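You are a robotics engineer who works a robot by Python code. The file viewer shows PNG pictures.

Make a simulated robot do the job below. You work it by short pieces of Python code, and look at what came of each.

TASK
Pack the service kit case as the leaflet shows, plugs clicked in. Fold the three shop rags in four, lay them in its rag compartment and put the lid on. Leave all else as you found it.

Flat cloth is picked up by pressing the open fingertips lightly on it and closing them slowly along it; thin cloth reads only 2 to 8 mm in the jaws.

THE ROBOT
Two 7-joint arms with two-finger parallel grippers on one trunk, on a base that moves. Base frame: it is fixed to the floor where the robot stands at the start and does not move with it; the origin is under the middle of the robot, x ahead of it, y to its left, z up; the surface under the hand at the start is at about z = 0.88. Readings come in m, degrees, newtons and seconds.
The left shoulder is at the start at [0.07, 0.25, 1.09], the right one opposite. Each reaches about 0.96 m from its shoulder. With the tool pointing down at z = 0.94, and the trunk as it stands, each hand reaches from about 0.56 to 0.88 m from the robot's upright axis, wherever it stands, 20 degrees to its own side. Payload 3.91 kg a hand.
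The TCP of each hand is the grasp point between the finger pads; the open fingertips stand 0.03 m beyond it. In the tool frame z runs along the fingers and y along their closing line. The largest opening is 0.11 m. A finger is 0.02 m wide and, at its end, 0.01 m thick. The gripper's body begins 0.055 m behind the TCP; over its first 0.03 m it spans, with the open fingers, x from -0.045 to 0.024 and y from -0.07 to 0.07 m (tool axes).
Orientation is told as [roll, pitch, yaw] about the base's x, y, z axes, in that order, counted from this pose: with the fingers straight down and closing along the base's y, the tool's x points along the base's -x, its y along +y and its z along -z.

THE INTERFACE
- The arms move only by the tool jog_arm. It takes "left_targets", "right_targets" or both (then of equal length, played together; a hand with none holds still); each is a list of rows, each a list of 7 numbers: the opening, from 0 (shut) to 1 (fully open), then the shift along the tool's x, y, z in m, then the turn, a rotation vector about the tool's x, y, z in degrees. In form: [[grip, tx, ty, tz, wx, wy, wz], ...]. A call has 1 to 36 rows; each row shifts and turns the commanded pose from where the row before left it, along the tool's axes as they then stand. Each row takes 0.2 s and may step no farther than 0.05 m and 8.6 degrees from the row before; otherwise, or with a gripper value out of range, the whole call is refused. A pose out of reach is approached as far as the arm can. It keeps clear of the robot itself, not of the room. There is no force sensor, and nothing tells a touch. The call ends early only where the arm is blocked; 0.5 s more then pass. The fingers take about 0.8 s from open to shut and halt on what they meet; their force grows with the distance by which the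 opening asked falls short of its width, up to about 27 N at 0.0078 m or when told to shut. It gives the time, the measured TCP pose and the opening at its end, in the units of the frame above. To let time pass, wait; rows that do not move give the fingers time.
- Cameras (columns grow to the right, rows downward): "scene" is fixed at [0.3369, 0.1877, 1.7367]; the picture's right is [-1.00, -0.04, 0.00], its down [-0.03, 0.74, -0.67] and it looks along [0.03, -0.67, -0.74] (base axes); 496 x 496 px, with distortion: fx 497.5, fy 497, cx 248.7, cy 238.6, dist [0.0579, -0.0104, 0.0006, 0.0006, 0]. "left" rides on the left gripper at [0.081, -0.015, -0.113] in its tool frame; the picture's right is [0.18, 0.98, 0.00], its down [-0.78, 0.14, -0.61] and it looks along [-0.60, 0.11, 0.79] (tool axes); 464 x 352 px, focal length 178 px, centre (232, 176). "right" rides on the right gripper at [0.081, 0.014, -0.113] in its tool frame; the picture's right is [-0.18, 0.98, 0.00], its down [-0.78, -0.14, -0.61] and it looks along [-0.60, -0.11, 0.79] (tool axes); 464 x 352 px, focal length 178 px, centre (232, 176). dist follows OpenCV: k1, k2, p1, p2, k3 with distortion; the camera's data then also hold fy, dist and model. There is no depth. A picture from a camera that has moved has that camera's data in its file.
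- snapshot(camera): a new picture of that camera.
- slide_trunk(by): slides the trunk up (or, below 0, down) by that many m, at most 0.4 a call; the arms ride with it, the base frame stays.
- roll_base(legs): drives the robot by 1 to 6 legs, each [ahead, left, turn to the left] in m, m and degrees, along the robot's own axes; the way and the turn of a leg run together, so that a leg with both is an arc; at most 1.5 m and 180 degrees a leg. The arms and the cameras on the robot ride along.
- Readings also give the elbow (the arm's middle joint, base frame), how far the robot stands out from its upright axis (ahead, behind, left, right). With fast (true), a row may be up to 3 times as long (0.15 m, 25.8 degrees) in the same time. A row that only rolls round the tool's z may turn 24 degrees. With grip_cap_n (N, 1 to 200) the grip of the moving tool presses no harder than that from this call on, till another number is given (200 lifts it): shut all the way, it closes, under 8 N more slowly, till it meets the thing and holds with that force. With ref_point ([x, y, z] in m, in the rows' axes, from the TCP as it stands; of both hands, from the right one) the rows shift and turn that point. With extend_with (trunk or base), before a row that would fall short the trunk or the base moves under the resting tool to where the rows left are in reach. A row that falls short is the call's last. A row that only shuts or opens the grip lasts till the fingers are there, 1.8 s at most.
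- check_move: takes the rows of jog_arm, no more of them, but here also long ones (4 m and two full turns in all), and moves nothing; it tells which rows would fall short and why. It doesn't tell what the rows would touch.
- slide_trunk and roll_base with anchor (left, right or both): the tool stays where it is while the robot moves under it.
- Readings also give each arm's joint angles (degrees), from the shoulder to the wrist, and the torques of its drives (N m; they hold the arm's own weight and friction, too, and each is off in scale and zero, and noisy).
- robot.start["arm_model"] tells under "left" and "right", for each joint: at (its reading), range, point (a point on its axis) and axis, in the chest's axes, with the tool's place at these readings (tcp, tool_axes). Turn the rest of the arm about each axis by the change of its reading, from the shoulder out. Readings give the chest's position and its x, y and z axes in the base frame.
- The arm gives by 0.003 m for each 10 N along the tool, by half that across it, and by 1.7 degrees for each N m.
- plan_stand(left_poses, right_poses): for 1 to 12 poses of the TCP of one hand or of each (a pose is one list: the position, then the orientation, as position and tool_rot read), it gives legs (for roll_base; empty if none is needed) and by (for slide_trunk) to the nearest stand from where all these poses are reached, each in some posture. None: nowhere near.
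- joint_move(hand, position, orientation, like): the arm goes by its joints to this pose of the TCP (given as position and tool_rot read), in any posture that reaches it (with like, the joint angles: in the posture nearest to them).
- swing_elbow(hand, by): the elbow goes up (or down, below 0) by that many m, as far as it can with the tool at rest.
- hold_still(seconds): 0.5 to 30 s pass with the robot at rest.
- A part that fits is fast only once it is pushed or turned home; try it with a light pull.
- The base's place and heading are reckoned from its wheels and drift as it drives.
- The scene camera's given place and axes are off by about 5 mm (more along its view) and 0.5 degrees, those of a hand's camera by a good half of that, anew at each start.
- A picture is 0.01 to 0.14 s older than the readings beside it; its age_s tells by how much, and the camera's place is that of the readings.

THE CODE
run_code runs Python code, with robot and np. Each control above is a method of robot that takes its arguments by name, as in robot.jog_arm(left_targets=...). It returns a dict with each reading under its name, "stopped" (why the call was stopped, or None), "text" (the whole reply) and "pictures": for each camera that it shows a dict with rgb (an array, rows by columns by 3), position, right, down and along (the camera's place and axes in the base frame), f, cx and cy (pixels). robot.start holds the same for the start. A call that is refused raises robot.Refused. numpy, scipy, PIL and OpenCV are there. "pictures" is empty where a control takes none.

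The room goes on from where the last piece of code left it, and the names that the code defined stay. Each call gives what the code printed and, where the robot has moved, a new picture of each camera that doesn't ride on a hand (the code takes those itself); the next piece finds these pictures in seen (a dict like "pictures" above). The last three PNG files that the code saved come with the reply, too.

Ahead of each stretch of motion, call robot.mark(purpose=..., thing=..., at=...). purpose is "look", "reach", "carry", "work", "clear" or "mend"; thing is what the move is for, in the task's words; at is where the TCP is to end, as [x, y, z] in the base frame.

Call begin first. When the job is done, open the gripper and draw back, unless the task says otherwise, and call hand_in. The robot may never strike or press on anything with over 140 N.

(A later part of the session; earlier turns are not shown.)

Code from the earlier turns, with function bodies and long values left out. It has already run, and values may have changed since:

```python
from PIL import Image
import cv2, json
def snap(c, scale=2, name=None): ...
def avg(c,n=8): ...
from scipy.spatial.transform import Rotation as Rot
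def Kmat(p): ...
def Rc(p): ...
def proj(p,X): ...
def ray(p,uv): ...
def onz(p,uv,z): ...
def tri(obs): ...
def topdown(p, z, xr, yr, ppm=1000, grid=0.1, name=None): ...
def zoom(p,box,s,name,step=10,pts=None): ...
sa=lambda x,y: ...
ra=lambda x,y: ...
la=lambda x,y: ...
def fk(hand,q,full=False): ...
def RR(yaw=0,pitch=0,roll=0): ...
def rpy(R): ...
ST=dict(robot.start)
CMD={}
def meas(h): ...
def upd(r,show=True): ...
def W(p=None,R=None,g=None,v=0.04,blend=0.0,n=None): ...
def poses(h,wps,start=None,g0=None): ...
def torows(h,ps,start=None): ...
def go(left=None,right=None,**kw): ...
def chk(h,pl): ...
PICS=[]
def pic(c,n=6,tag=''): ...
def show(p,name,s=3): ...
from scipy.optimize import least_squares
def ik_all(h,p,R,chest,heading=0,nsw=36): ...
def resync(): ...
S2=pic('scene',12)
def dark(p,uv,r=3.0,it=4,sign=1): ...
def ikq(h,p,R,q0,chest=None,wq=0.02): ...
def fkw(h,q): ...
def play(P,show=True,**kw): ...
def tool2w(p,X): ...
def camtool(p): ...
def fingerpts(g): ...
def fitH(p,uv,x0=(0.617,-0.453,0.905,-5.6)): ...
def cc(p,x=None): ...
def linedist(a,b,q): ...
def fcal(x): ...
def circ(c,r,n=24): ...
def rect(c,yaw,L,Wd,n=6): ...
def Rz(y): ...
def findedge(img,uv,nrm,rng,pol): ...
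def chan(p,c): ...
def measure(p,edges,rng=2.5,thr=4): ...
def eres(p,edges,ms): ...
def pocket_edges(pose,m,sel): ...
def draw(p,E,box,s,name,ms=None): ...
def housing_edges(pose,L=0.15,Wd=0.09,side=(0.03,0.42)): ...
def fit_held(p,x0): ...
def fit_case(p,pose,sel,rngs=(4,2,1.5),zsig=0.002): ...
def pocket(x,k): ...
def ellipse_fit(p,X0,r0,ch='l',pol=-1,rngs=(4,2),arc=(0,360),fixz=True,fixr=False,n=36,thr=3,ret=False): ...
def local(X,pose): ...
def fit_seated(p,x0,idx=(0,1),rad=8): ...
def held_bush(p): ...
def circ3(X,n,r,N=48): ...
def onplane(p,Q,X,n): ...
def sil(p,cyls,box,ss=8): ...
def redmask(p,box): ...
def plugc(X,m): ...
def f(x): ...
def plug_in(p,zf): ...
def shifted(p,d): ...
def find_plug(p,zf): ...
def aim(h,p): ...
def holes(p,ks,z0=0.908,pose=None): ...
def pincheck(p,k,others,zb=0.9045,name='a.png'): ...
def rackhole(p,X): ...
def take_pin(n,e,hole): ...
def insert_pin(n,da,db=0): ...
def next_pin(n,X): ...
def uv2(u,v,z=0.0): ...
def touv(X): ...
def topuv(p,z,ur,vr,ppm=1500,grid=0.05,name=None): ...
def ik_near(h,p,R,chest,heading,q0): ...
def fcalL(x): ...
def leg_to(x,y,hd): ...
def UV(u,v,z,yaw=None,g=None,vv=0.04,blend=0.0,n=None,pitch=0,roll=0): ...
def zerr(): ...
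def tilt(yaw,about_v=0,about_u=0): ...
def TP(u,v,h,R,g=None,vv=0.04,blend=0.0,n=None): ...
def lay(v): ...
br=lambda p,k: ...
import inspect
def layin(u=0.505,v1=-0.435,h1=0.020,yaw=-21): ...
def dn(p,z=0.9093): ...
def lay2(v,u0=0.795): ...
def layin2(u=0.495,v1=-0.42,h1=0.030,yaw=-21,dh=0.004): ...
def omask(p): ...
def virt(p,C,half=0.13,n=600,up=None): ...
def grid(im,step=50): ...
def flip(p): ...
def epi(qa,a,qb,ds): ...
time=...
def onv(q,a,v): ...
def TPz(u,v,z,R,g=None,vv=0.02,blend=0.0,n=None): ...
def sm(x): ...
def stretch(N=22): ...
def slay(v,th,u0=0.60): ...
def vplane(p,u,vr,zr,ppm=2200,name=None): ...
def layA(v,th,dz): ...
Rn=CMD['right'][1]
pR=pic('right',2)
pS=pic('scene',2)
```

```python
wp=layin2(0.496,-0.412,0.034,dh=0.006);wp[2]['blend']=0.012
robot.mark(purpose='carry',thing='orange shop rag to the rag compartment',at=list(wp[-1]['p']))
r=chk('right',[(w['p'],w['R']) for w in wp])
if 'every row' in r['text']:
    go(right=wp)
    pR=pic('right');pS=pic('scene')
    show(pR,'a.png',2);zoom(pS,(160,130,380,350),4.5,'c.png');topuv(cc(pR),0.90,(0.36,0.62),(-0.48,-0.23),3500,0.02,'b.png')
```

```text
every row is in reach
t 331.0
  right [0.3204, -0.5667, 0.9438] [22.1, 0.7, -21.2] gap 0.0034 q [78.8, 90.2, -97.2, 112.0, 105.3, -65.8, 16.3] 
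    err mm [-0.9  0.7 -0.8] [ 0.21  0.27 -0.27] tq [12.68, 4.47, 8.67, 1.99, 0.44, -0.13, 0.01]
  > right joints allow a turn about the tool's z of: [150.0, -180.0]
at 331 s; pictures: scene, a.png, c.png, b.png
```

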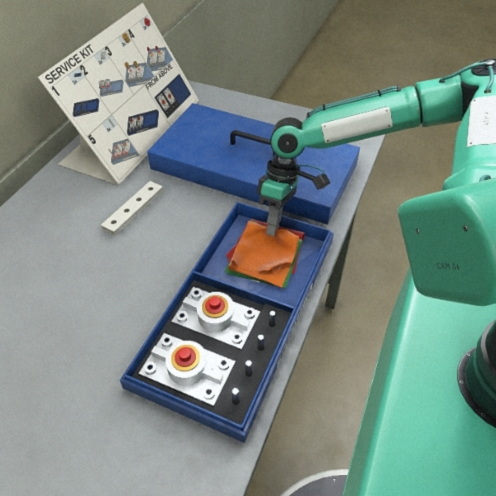

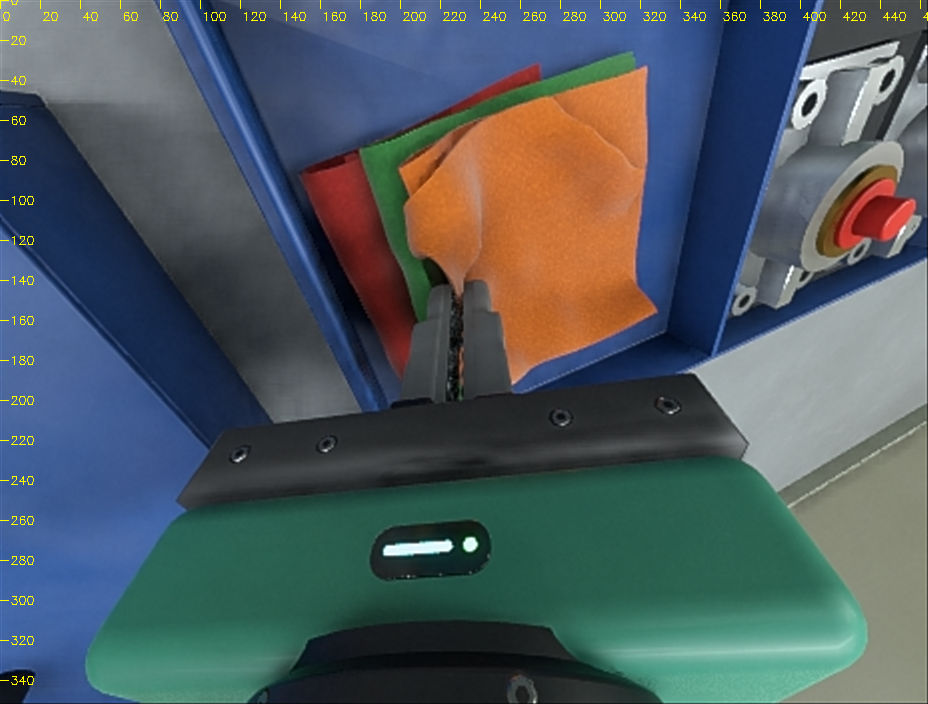

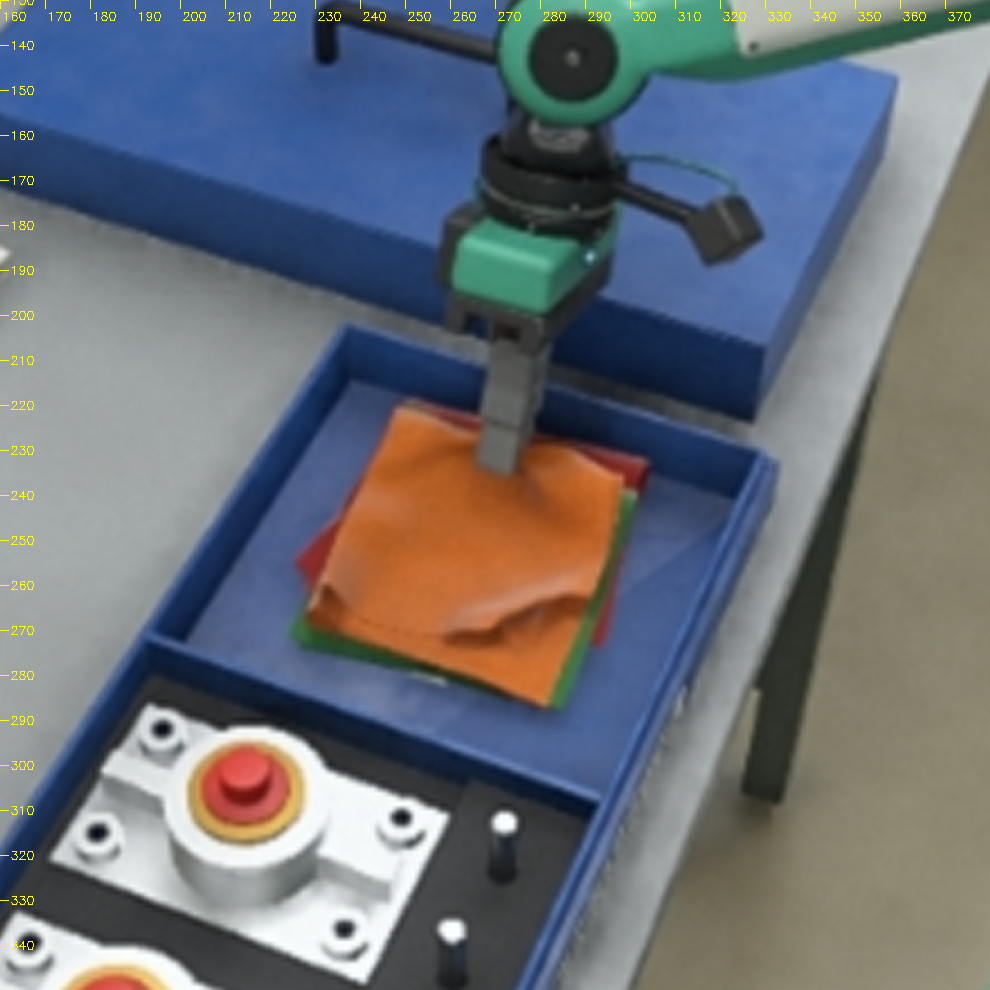

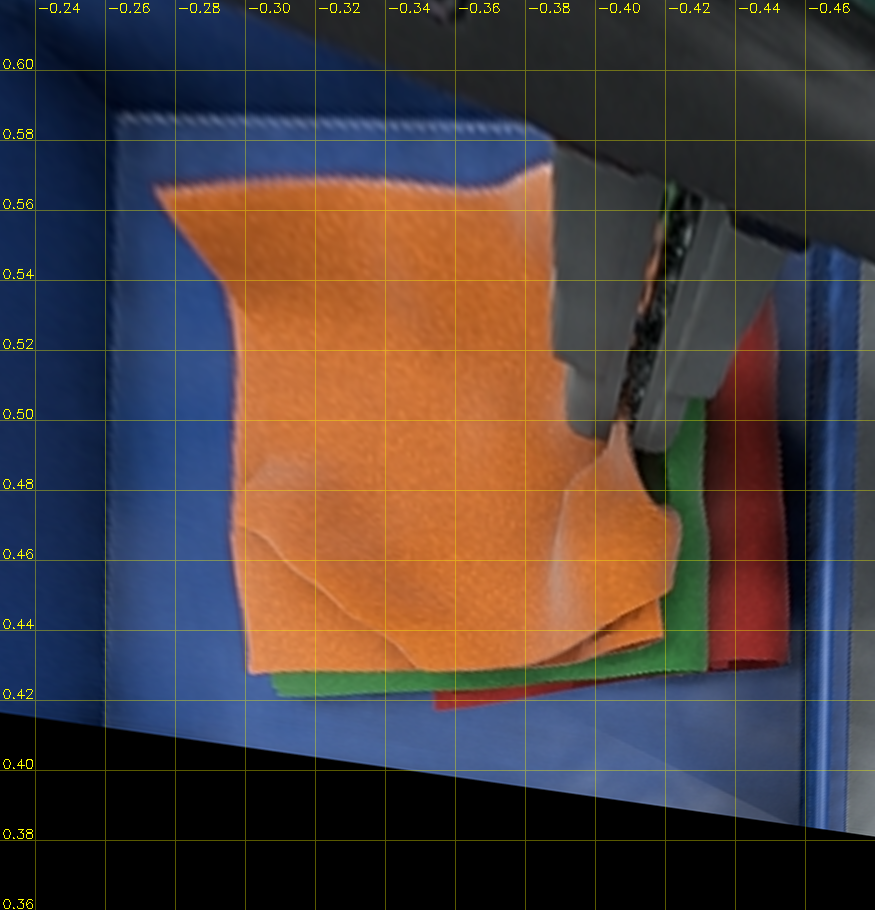

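```python
sc=[(i,p) for i,p in enumerate(PICS) if p['cam']=='scene']
print([i for i,p in sc])
zoom(S2,(130,85,380,240),5,'a.png');
zoom(S2,(110,190,345,450),4.5,'b.png')
# right-cam close view of the case corner
cl=[p for p in PICS if p['cam']=='right' and abs(touv(p['tool'][0])[0]-0.655)<0.03 and abs(touv(p['tool'][0])[1]-0.06)<0.03 and p['tool'][0][2]<0.94]
print(len(cl))
im=[zoom(p,(240,0,464,150),4,None) for p in cl[:2]]
Image.fromarray(np.clip((np.vstack(im)/255.)**0.6*255,0,255).astype(np.uint8)).save('c.png')
```

```text
[3, 7, 9, 12, 15, 18, 21, 23, 25, 28, 30, 32, 35, 37, 39, 41, 44, 46, 49, 51, 55, 57, 62, 66, 73, 78, 83, 93, 104, 107, 110, 116, 119, 121, 123, 125, 129, 134, 137, 140, 143, 145, 147, 149, 156, 159, 164, 175, 178, 181, 184, 187, 189, 192, 194, 196, 198]
3
at 331 s; pictures: a.png, b.png, c.png
```

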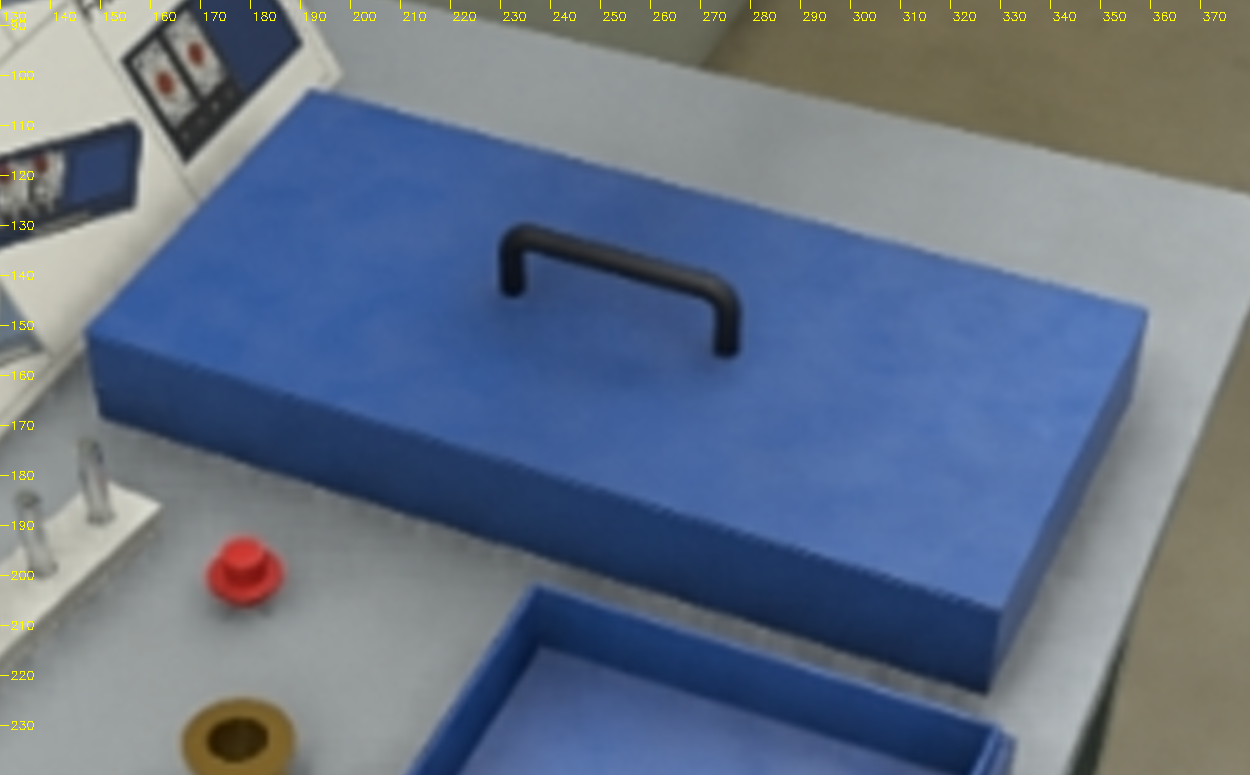

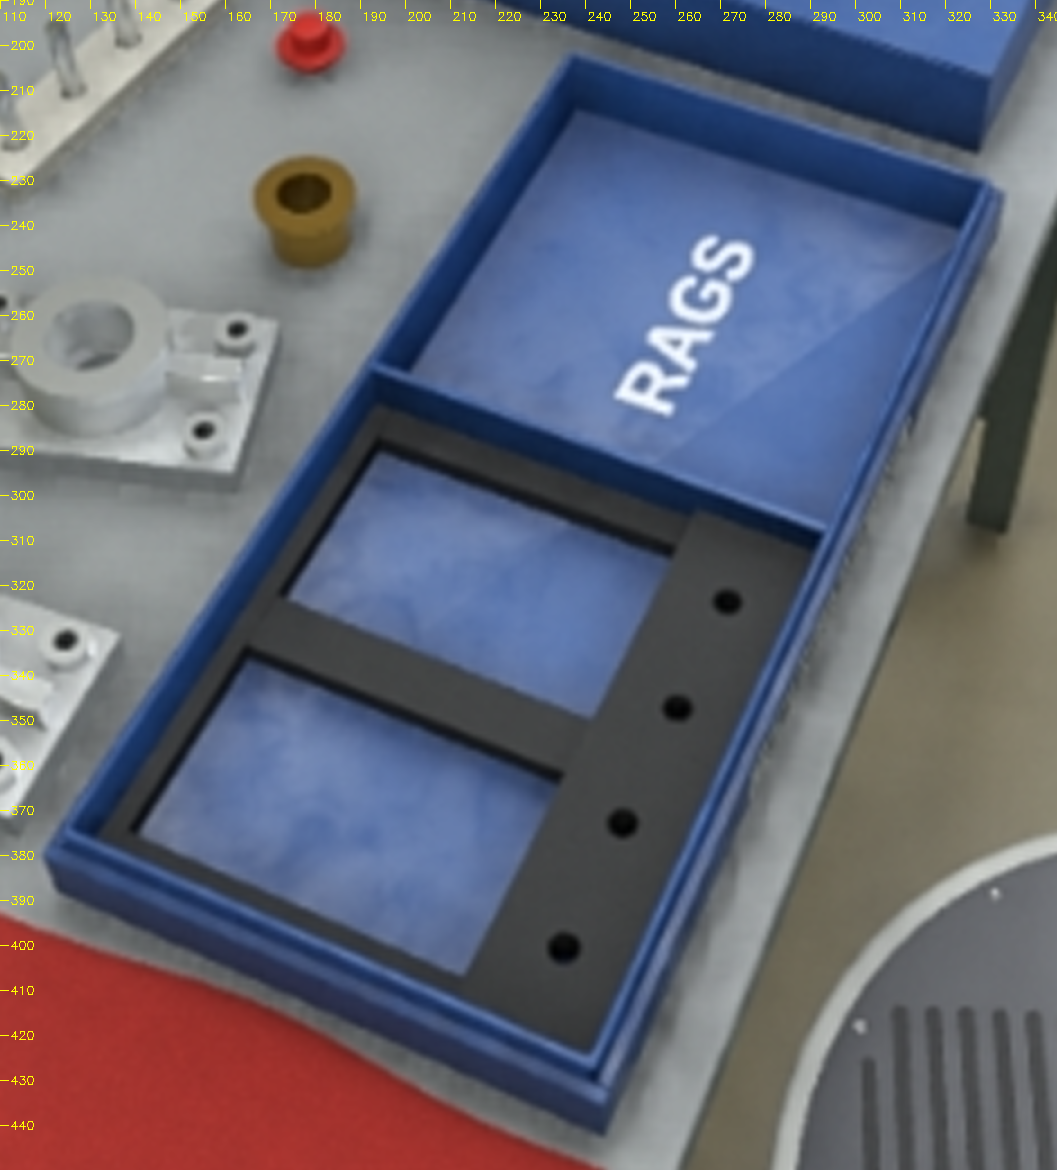

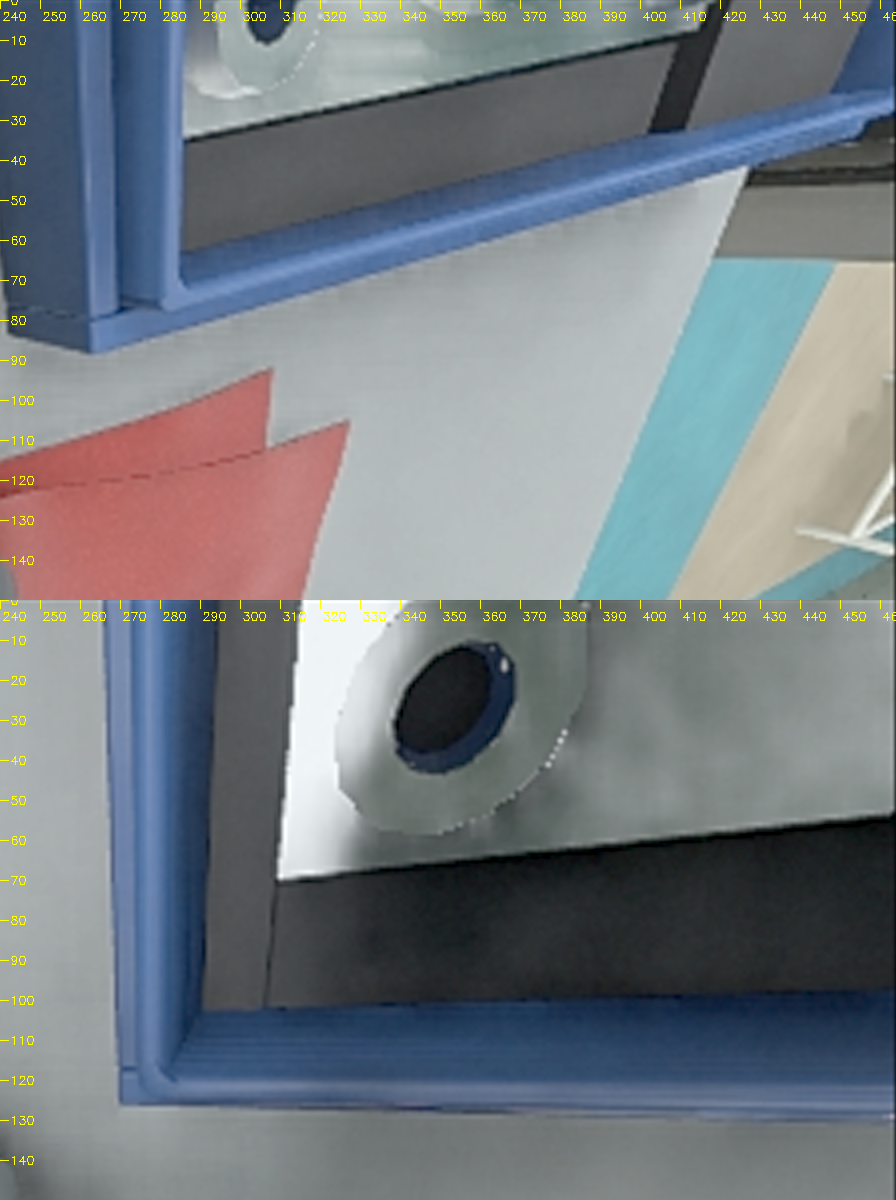

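```python
def boxpts(x,L,Wd,H):
    """x: cx,cy,z0,yaw[,tilt about short axis, tilt about long axis]; long axis = local X"""
    R=Rz(x[3])@(Rot.from_euler('yx',x[4:6],degrees=True).as_matrix() if len(x)>4 else np.eye(3))
    return lambda a,b,c: np.array(x[:3])+R@np.array([a*L/2,b*Wd/2,c*H])
# lid corners by hand in the scene picture
lidpx={'t_fl':(147.2,151.0),'t_fr':(192.2,102.6),'t_nr':(359.4,147.2),'t_nl':(330.0,207.2),'b_fl':(150.0,168.2),'b_nl':(327.5,223.8)}
idx={'t_fl':(1,1,1),'t_fr':(1,-1,1),'t_nr':(-1,-1,1),'t_nl':(-1,1,1),'b_fl':(1,1,0),'b_nl':(-1,1,0)}
def res(y):
    f=boxpts([y[0],y[1],0.8815,y[2]],*y[3:6]);return np.concatenate([proj(S2,f(*idx[k]))-lidpx[k] for k in idx])
s=least_squares(res,[0.37,-0.83,-22,0.49,0.24,0.065]);print('lid',s.x.round(4),s.fun.round(1));LID0=s.x
ts=np.linspace(0.06,0.94,16)
def lid_edges(x,D,which):
    f=boxpts(x,*D);c=f(0,0,0.5);E=[]
    for a,b in which:
        A,B=f(*a),f(*b);E.append((A,B,c-(A+B)/2,'B-R',1,ts))
    return E
```

```text
lid [  0.3702  -0.8357 -21.8814   0.4893   0.2399   0.0559] [-0.3  0.2  0.1  0.3  0.3 -0.   0.1 -0.3  0.2 -0.1 -0.3 -0. ]
at 331 s; pictures: none, as the robot has not moved
```

```python
def E_(f,a,b,c,ch,pol,t=ts): A,B=f(*a),f(*b);return (A,B,(c-(A+B)/2),ch,pol,t)
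def lidE(y):
    f=boxpts([y[0],y[1],0.8815,y[2]],*y[3:6]);c=f(0,0,0.5)
    return [E_(f,(1,-1,1),(-1,-1,1),c,'br',1),E_(f,(1,1,1),(1,-1,1),c,'br',1),E_(f,(1,1,0),(-1,1,0),c,'l',-1),E_(f,(-1,1,0),(-1,-1,0),c,'l',-1),
            E_(f,(1,1,1),(-1,1,1),f(0,0,1),'l',1),E_(f,(-1,1,1),(-1,-1,1),f(0,0,1),'l',1),E_(f,(1,1,0),(1,1,1),c,'l',-1,np.linspace(.2,.8,4))]
y=LID0.copy()
for rng in(2.5,1.5):
    ms=measure(S2,lidE(y),rng,2);s=least_squares(lambda y:eres(S2,lidE(y),ms),y,loss='soft_l1',f_scale=0.3,x_scale=[.001,.001,.1,.001,.001,.001]);y=s.x
print('lid',y.round(4),len(ms),np.median(abs(s.fun)));LID1=y
draw(S2,lidE(y),(130,85,380,240),5,'a.png',ms)
# case
casepx={(1,1,1):(119.5,379.5),(1,-1,1):(246,434),(-1,-1,1):(333,232.5),(1,1,0):(123,388),(1,-1,0):(244.5,442)}
def cf(y): return boxpts([y[0],y[1],0.8815,y[2]],*y[3:6])
def res(y):
    f=cf(y);return np.concatenate([proj(S2,f(a,-b,c))-casepx[(a,b,c)] for a,b,c in casepx])
s=least_squares(res,[0.38,-0.39,69,0.49,0.24,0.03]);print('case',s.x.round(4),s.fun.round(1));CS0=s.x
lippx={(1,1):(124.5,375),(1,-1):(242,425.5),(-1,-1):(329.5,230.5),(-1,1):(236.8,202)}
def res(y):
    f=boxpts([CS0[0],CS0[1],0.8815,y[0]],*y[1:4]);return np.concatenate([proj(S2,f(a,-b,1))-lippx[(a,b)] for a,b in lippx])
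s=least_squares(res,[69,0.48,0.23,0.045]);print('lip',s.x.round(4),s.fun.round(1))
# handle
zt=0.8815+LID1[5]
for a in[(232.5,143),(275,155)]: print('foot',onz(S2,a,zt).round(4))
c=onz(S2,(232.5,143),zt)/2+onz(S2,(275,155),zt)/2
for z in(0.965,0.97,0.975,0.98): print(z,proj(S2,[c[0],c[1],z]).round(1))
```

```text
lid [  0.3703  -0.8345 -21.8403   0.4897   0.241    0.0576] 100 0.07057561405327181
case [ 0.3823 -0.39   69.111   0.487   0.2412  0.0339] [ 0.  -0.2 -0.8  0.3 -0.2 -0.1  0.1 -0.1  0.8  0. ]
lip [69.0059  0.4733  0.2249  0.0444] [-0.1 -0.4  0.   0.4 -0.4 -0.2 -0.   0.2]
foot [ 0.426  -0.8574  0.9391]
foot [ 0.3153 -0.8131  0.9391]
0.965 [253.6 140.7]
0.97 [253.6 139.1]
0.975 [253.6 137.4]
0.98 [253.6 135.8]
at 331 s; pictures: a.png
```

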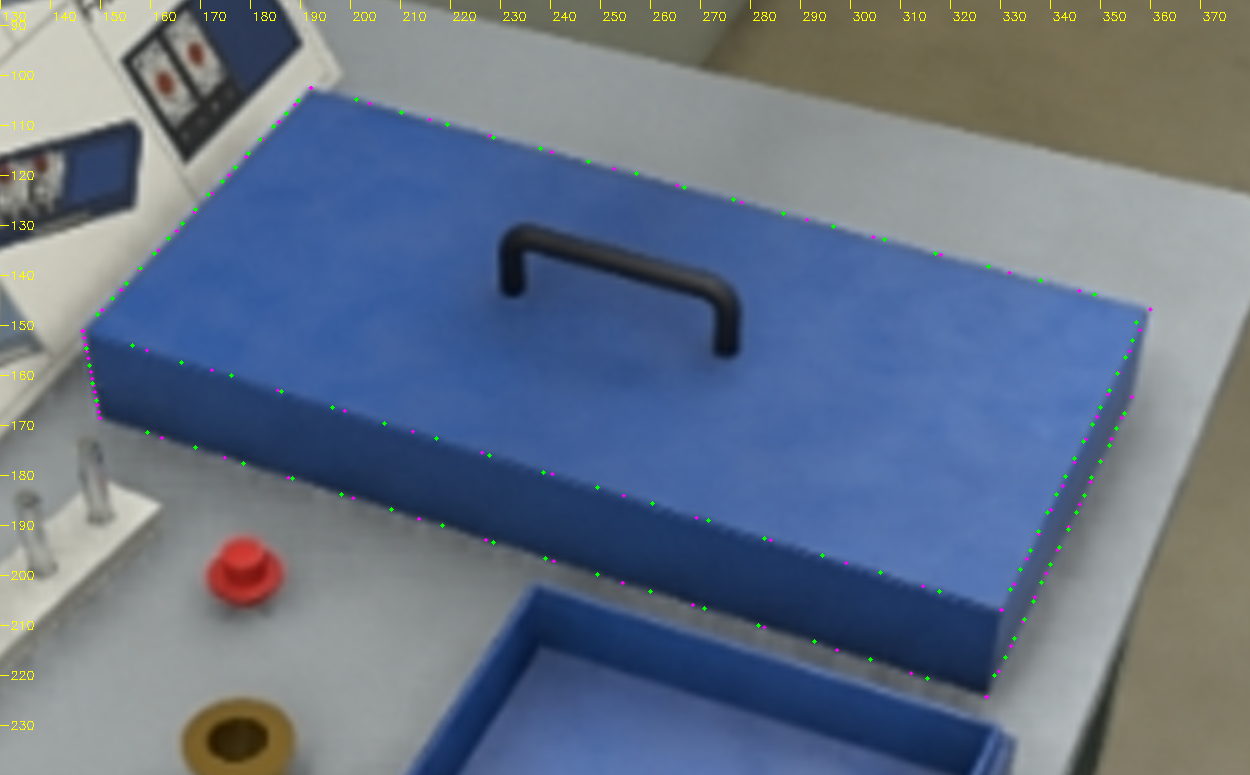

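```python
Hd=np.array([0.3713,-0.8285,0.976]);Cs=np.array([0.3833,-0.384,1.010])
p0,R0=CMD['right']
path=[(p0-0.05*R0[:,2],R0),(np.array([0.345,-0.70,1.08]),tilt(-21.5,0,8)),(Hd+[0,0,0.06],RR(-21.8)),(Hd,RR(-21.8)),(Hd+[0,0,0.11],RR(-21.8)),(np.array([0.35,-0.62,1.09]),RR(25)),(Cs+[0,0,0.07],RR(69)),(Cs,RR(69)),(Cs+[0,0,0.1],RR(69))]
r=chk('right',path)
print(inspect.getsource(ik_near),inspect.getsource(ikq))
print(robot.start['arm_model']['right'])
```

```text
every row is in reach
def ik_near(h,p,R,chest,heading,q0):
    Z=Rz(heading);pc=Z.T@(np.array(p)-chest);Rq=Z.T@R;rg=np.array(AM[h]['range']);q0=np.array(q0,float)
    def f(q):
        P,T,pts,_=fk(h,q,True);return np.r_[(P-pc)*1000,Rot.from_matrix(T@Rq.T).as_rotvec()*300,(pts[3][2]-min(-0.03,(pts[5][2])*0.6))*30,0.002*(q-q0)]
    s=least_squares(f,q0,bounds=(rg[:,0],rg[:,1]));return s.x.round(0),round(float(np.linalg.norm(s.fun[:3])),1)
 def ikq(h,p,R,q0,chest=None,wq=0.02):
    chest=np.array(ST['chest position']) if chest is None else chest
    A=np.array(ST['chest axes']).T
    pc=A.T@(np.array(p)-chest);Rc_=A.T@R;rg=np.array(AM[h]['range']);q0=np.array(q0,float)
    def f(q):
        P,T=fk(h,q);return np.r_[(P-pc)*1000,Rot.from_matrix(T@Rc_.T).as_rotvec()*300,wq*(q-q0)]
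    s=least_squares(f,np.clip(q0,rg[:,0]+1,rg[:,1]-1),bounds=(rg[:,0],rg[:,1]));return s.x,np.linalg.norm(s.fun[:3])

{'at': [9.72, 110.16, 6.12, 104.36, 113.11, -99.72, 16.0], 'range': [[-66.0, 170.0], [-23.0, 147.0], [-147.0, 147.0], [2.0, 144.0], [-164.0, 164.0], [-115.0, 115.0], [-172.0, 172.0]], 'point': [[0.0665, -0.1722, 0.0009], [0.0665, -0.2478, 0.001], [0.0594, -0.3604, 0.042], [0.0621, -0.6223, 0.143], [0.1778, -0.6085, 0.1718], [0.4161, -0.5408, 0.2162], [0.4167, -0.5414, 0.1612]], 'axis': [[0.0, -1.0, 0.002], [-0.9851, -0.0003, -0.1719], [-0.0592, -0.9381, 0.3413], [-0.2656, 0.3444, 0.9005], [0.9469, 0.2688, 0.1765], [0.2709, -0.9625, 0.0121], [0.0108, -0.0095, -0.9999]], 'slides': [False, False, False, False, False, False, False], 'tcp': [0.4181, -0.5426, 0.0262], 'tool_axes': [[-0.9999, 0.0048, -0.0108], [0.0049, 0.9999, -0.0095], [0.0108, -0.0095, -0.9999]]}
at 331 s; pictures: scene
```

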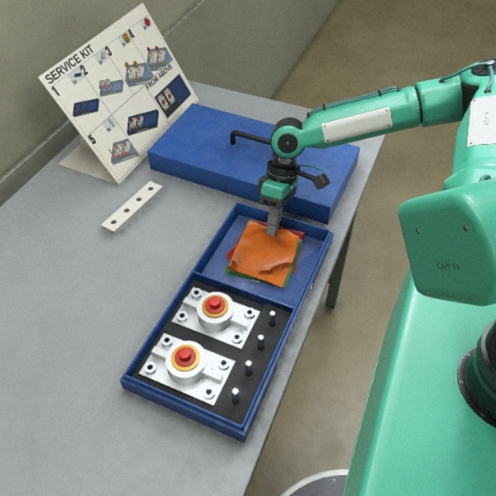

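```python
p0,R0=CMD['right']
robot.mark(purpose='clear',thing='orange shop rag',at=list(uv2(0.525,-0.47,1.05)))
go(right=[W(g=0.2,n=2),W(p0-0.045*R0[:,2],R0,0.2,0.022,0.02),W(uv2(0.525,-0.47,1.05),tilt(-21.5,0,12),0.35,0.035)])
pR=pic('right');pS=pic('scene')
show(pR,'a.png',2);zoom(pS,(200,190,340,320),7,'c.png');topuv(cc(pR),0.90,(0.36,0.62),(-0.48,-0.23),3500,0.02,'b.png')
```

```text
t 337.9
  right [0.3312, -0.6218, 1.05] [12.2, 0.6, -21.5] gap 0.0384 q [85.4, 89.6, -85.5, 108.7, 101.5, -86.0, 20.3] 
    err mm [-1.4 -0.6  0. ] [ 0.3   0.19 -0.03] tq [14.78, 2.01, 8.89, 1.28, 0.24, -0.08, -0.01]
  > right joints allow a turn about the tool's z of: [150.0, -190.0]
at 338 s; pictures: scene, a.png, c.png, b.png
```

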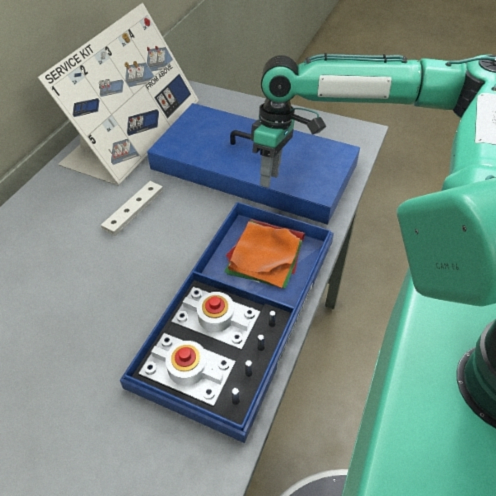

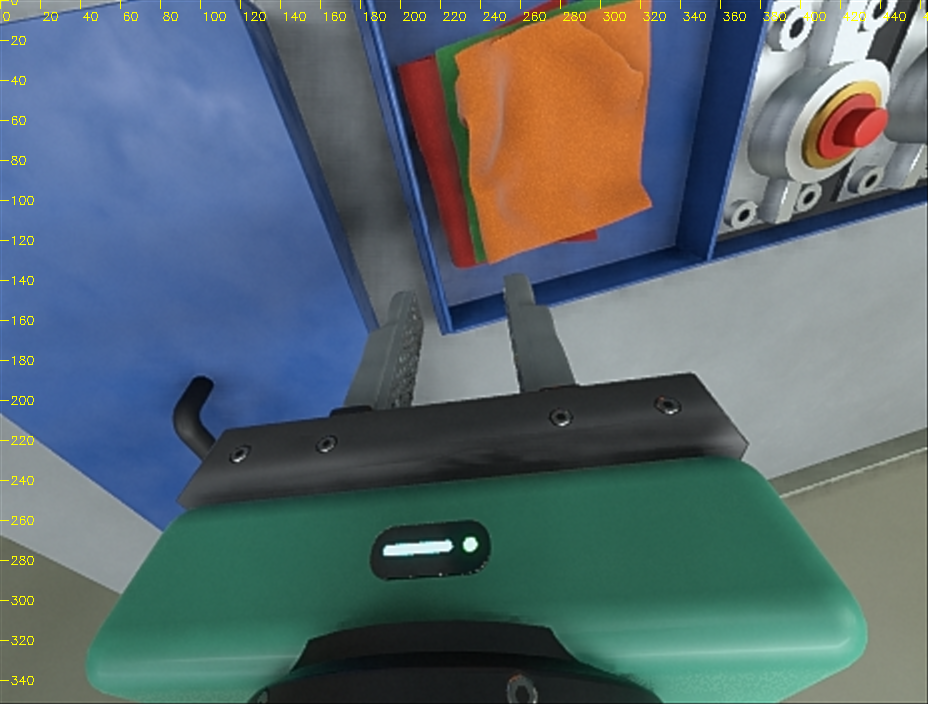

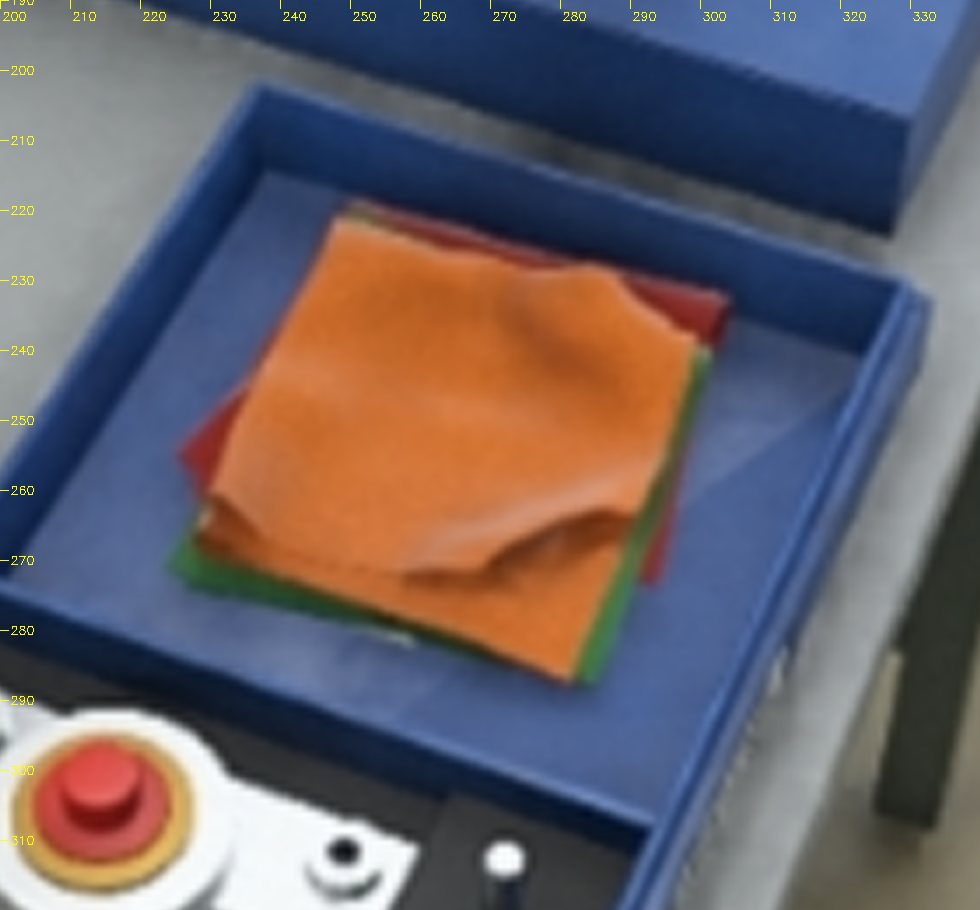

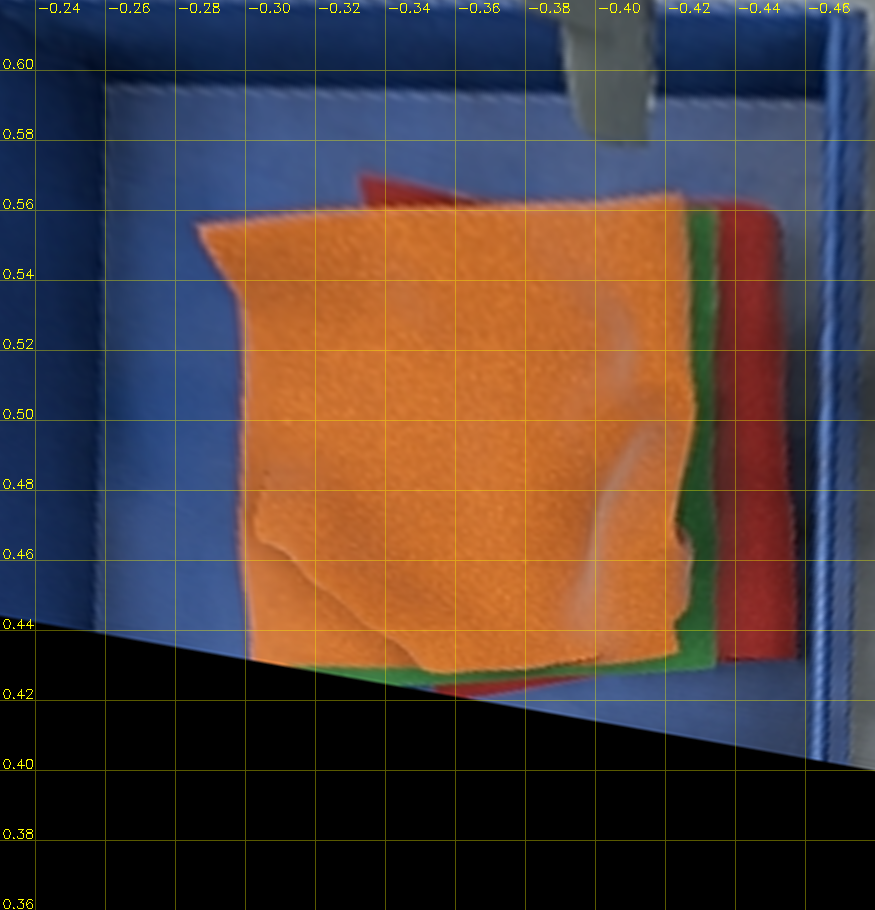

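```python
robot.mark(purpose='reach',thing='lid (handle)',at=list(Hd))
go(right=[W([0.362,-0.79,1.06],RR(-21.8),0.4,0.04,0.03),W(Hd+[0,0,0.055],RR(-21.8),0.4,0.025)])
pR=pic('right');pS=pic('scene');RL1=pR
show(pR,'a.png',2.5)
```

```text
t 340.1
  right [0.3699, -0.8287, 1.0296] [0.2, 0.1, -21.8] gap 0.0434 q [85.0, 75.5, -85.8, 69.8, 89.2, -88.9, -3.8] 
    err mm [-1.4 -0.2 -1.4] [ 0.22  0.02 -0.  ] tq [22.09, 2.74, 8.71, 1.87, -0.12, -0.22, 0.01]
  > right joints allow a turn about the tool's z of: [170.0, -160.0]
at 340 s; pictures: scene, a.png
```

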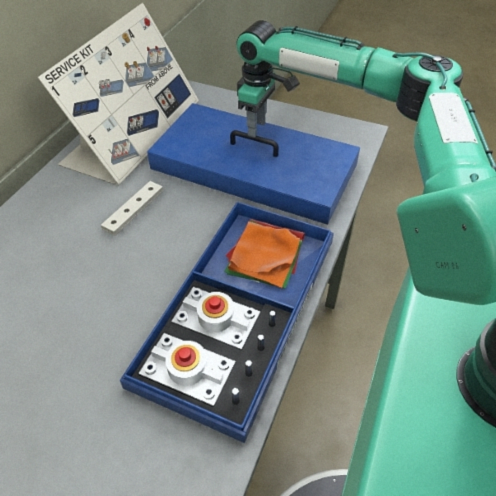

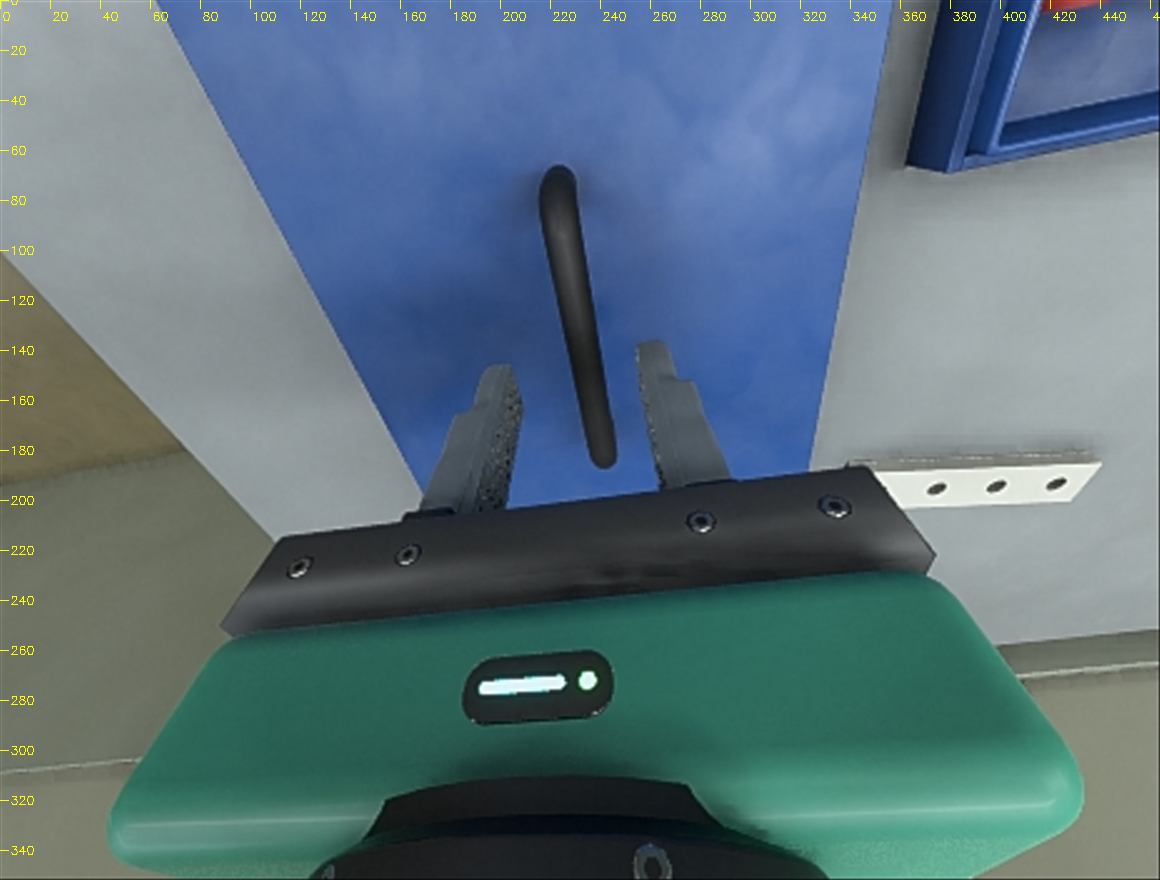

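```python
q=cc(RL1);LD=LID1[3:6].copy()
tt=np.linspace(0.02,0.98,60)
def lidE_h(y):
    f=boxpts([y[0],y[1],y[2]-LD[2],y[3]],*LD);c=f(0,0,1)
    return [E_(f,(1,1,1),(-1,1,1),c,'br',1,tt),E_(f,(1,-1,1),(-1,-1,1),c,'br',1,tt)]
y=np.array([Hd[0],Hd[1],0.940,-21.8]);y0=y.copy();ax=Rz(-21.8)[:,0]
for rng in(8,3,1.5):
    ms=[m for m in measure(q,lidE_h(y),rng,6) if m[2][1]<180]
    s=least_squares(lambda y:np.r_[eres(q,lidE_h(y),ms),((y[:2]-y0[:2])@ax[:2])*1e4],y,loss='soft_l1',f_scale=0.3,x_scale=[.001,.001,.001,.1]);y=s.x
print('lid top (hand frame)',y.round(4),len(ms),np.median(abs(s.fun)));LH=y
zb=y[2]+0.035
# handle model: posts +-0.06, bend radius ~0.015
def handle(c,yaw,zt,hb=0.035,hl=0.06,rb=0.016):
    a=np.linspace(0,np.pi/2,5);P=[(hl,z) for z in np.linspace(0,hb-rb,3)]+[(hl-rb+rb*np.cos(t),hb-rb+rb*np.sin(t)) for t in a]+[(x,hb) for x in np.linspace(hl-rb,0,4)]
    P=np.array(P);P=np.r_[P,P*[-1,1]];return np.c_[P[:,0],0*P[:,0],P[:,1]]@Rz(yaw).T+[c[0],c[1],zt]
Hp=handle(y,y[3],y[2]);zoom(RL1,(170,50,300,200),6.5,'a.png',pts=proj(q,Hp))
# along-axis offset from the two ends of the handle's outline
near=onz(q,(223.3,66.3),y[2]);print('near foot outer edge along axis',((near[:2]-y[:2])@ax[:2]).round(4))
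for z in(zb-0.006,zb-0.003,zb): far=onz(q,(242,187),z);print('far end',z.round(3),((far[:2]-y[:2])@ax[:2]).round(4))
```

```text
lid top (hand frame) [  0.3718  -0.8273   0.9366 -22.1841] 48 0.07361393065329325
near foot outer edge along axis -0.0609
far end 0.966 0.0739
far end 0.969 0.0713
far end 0.972 0.0686
at 340 s; pictures: a.png
```

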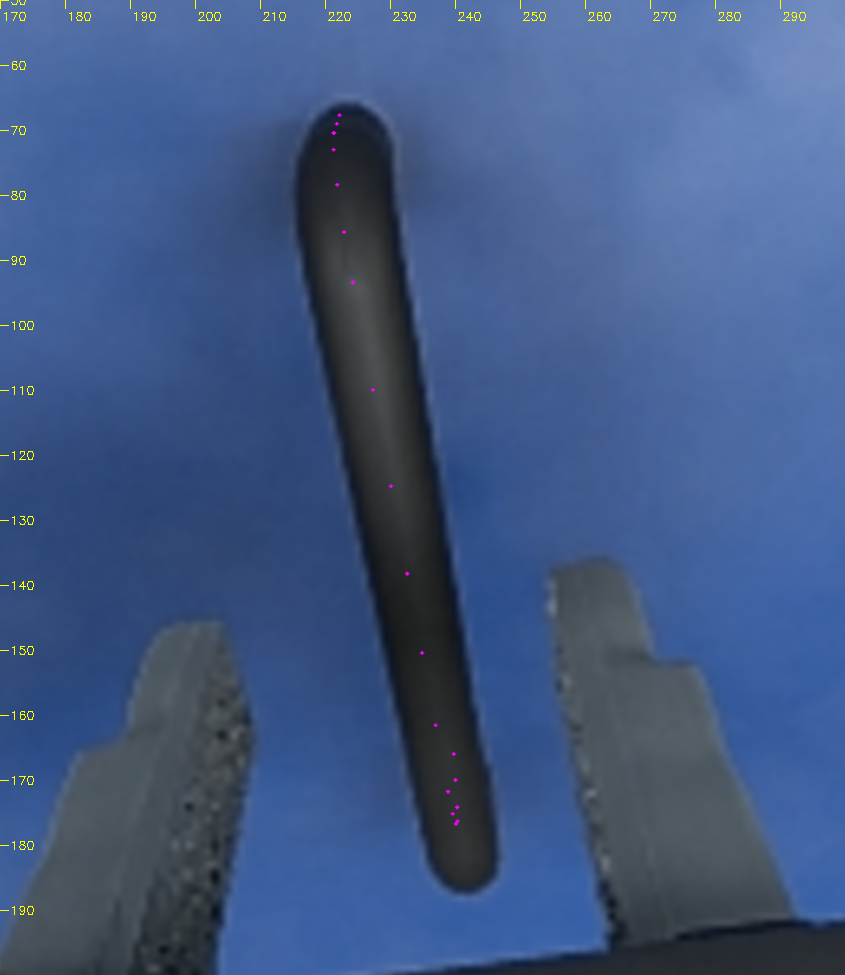

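```python
G=np.array([0.3766,-0.8293,0.9745])
p=aim('right',G)
go(right=[W(p+[0,0,0.03],RR(-22.2),0.36,0.02,0.01),W(p,None,0.33,0.015),W(g=0.0,n=3),W(n=1)])
G0=meas('right');pRg=pic('right',4);pSg=pic('scene',4)
tq0=ST['right_joint torques']
if 0.007<ST['right_finger_gap']<0.016:
    robot.mark(purpose='carry',thing='lid',at=list(Cs))
    go(right=[W(p+[-0.004,0.002,0.03],None,None,0.012,0.01),W(p+[-0.02,0.012,0.105],None,None,0.022)])
    pR=pic('right',4);pS=pic('scene',4)
    show(pR,'a.png',2);show(pS,'b.png',2)
```

```text
t 342.7
  right [0.3764, -0.8287, 0.9746] [0.4, -0.1, -22.1] gap 0.0136 q [79.1, 73.9, -86.2, 67.8, 90.1, -82.4, -4.0] 
    err mm [-1.6  0.4 -1.3] [ 0.33 -0.24  0.1 ] tq [21.46, 5.73, 7.66, 1.0, -0.02, -0.55, -0.05]
  > right joints allow a turn about the tool's z of: [170.0, -160.0]
t 344.5
  right [0.3561, -0.8175, 1.0798] [0.3, 0.0, -22.2] gap 0.0136 q [88.9, 78.2, -83.3, 74.2, 88.5, -95.1, -1.7] 
    err mm [-1.9 -0.4 -1.1] [ 0.28 -0.11 -0.  ] tq [22.77, 0.74, 10.07, 1.6, 0.02, -0.15, 0.04]
  > right joints allow a turn about the tool's z of: [170.0, -170.0]
at 345 s; pictures: scene, a.png, b.png
```

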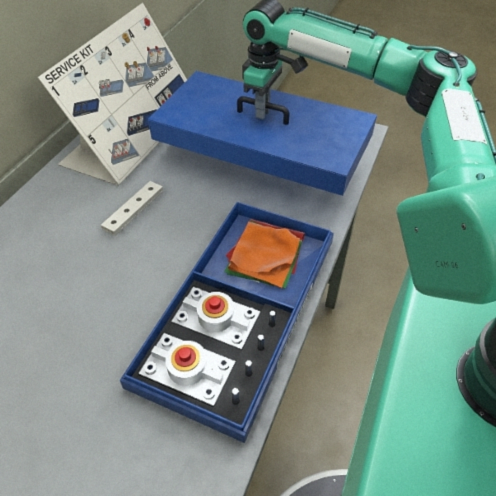

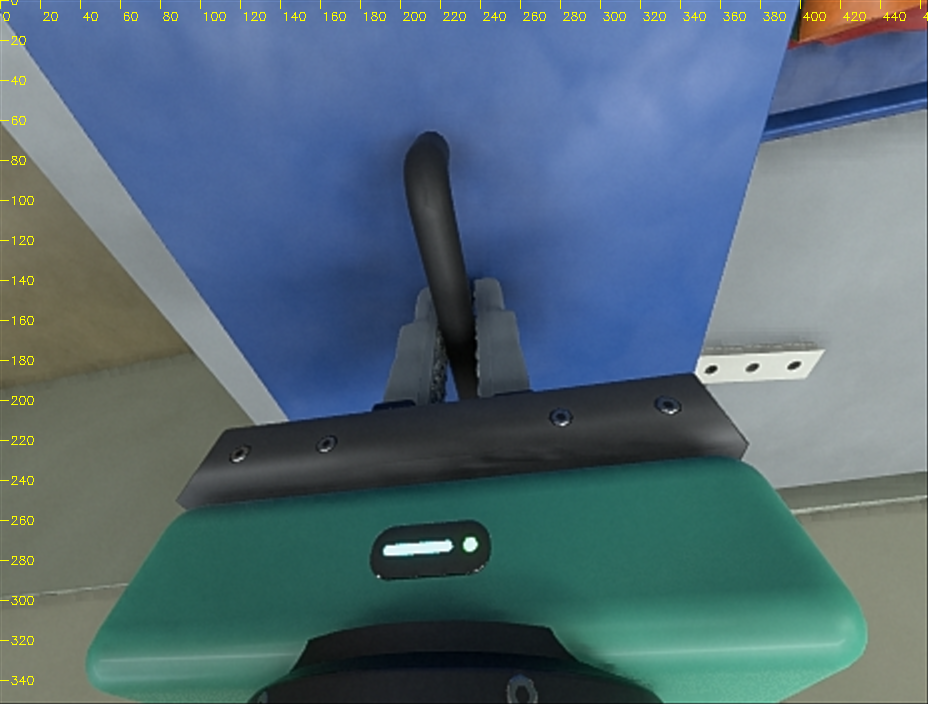

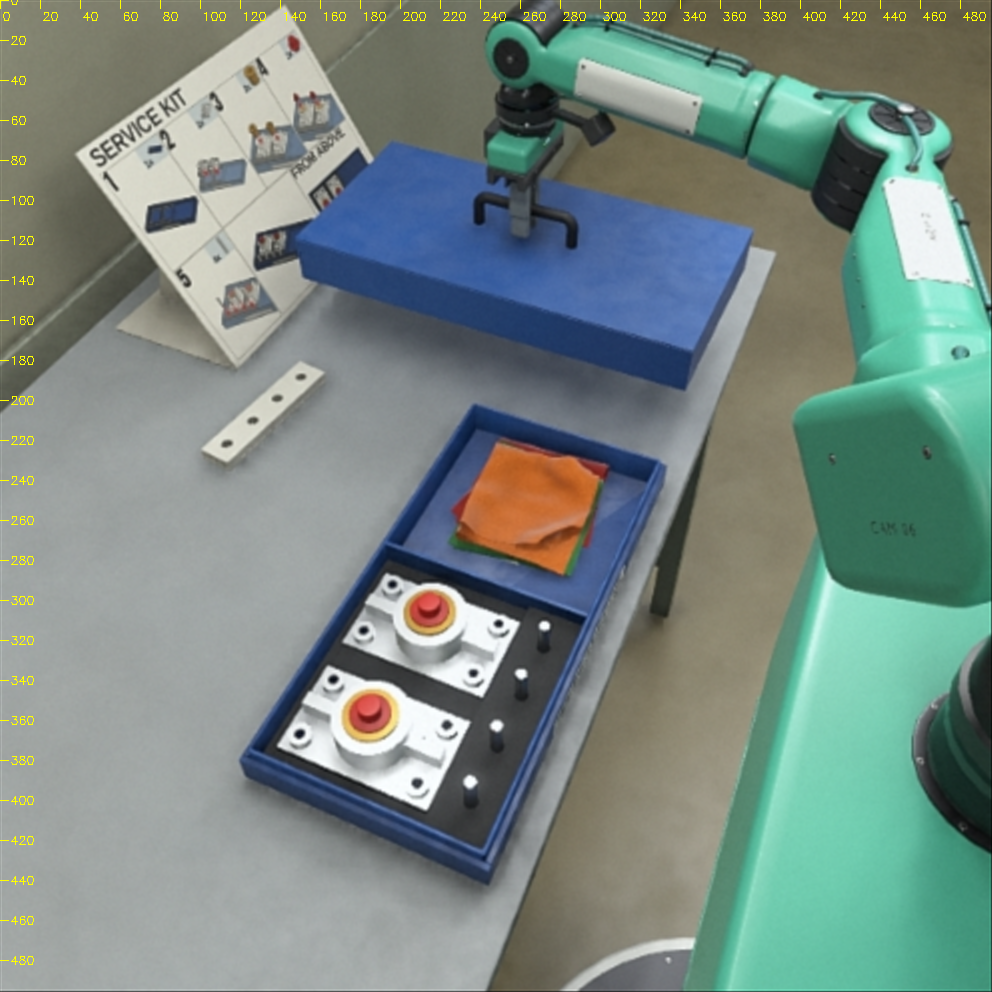

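```python
def lidE6(x,long_is_u=True):
    f=boxpts(x,*LD);c=f(0,0,0.5)
    if long_is_u:
        return [E_(f,(1,-1,1),(-1,-1,1),c,'br',1),E_(f,(1,1,1),(1,-1,1),c,'br',1),E_(f,(1,1,0),(-1,1,0),c,'l',-1),E_(f,(-1,1,0),(-1,-1,0),c,'l',-1),
            E_(f,(1,1,1),(-1,1,1),f(0,0,1),'l',1),E_(f,(-1,1,1),(-1,-1,1),f(0,0,1),'l',1)]
    return [E_(f,(1,-1,1),(-1,-1,1),c,'br',1),E_(f,(-1,1,1),(-1,-1,1),c,'br',1),E_(f,(1,1,0),(1,-1,0),c,'l',0),E_(f,(1,1,0),(-1,1,0),c,'l',0),
            E_(f,(1,1,1),(1,-1,1),f(0,0,1),'l',0),E_(f,(1,1,1),(-1,1,1),f(0,0,1),'l',0)]
def fit_lid(p,x,lu,rngs=(5,2.5,1.5),zs=None):
    x=np.array(x,float);z0=x[2]
    for rng in rngs:
        ms=measure(p,lidE6(x,lu),rng,2)
        s=least_squares(lambda x:np.r_[eres(p,lidE6(x,lu),ms),0 if zs is None else (x[2]-z0)/zs],x,loss='cauchy',f_scale=0.25,x_scale=[.001,.001,.001,.1,.1,.1]);x=s.x
    print('lid',x.round(4),len(ms),np.median(abs(s.fun)).round(3));return x,ms
xg,ms=fit_lid(pSg,[LID1[0],LID1[1],0.8815,LID1[2],0,0],True)
d=meas('right')[0]-G0[0];print(d)
xa,ms=fit_lid(pS,[xg[0]+d[0],xg[1]+d[1],xg[2]+d[2],xg[3],0,0],True)
print(xa[:3]-xg[:3])
# leaflet, rectified, from the clearest stored views
best=[]
Lc=np.array([0.66,-0.96,1.0])
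for i,p in enumerate(PICS):
    if p['cam']=='scene': continue
    c=proj(cc(p),Lc)
    if np.all(np.isfinite(c)) and 40<c[0]<424 and 20<c[1]<200: best.append((np.linalg.norm(p['position']-Lc),i))
print(sorted(best)[:5])
scs=np.mean([PICS[i]['rgb'].astype(float) for i in(121,123,129,140,143,145,147,149)],0).astype(np.uint8)
src=np.float32([(38,77),(143,2),(198,101),(118,183)]);dst=np.float32([(0,0),(1300,0),(1300,920),(0,920)])
Image.fromarray(cv2.warpPerspective(S2['rgb'],cv2.getPerspectiveTransform(src,dst),(1300,920),flags=cv2.INTER_CUBIC)).save('a.png')
zoom(pS,(115,260,305,445),5,'b.png')
```

```text
lid [  0.3699  -0.8346   0.8821 -21.9181   0.0869  -0.003 ] 93 0.076
[-0.0203  0.0112  0.1052]
lid [  0.3502  -0.8224   0.9874 -21.9756   0.0636  -0.0827] 93 0.054
[-0.0197  0.0122  0.1053]
[(np.float64(0.5207927994893938), 6)]
at 345 s; pictures: a.png, b.png
```

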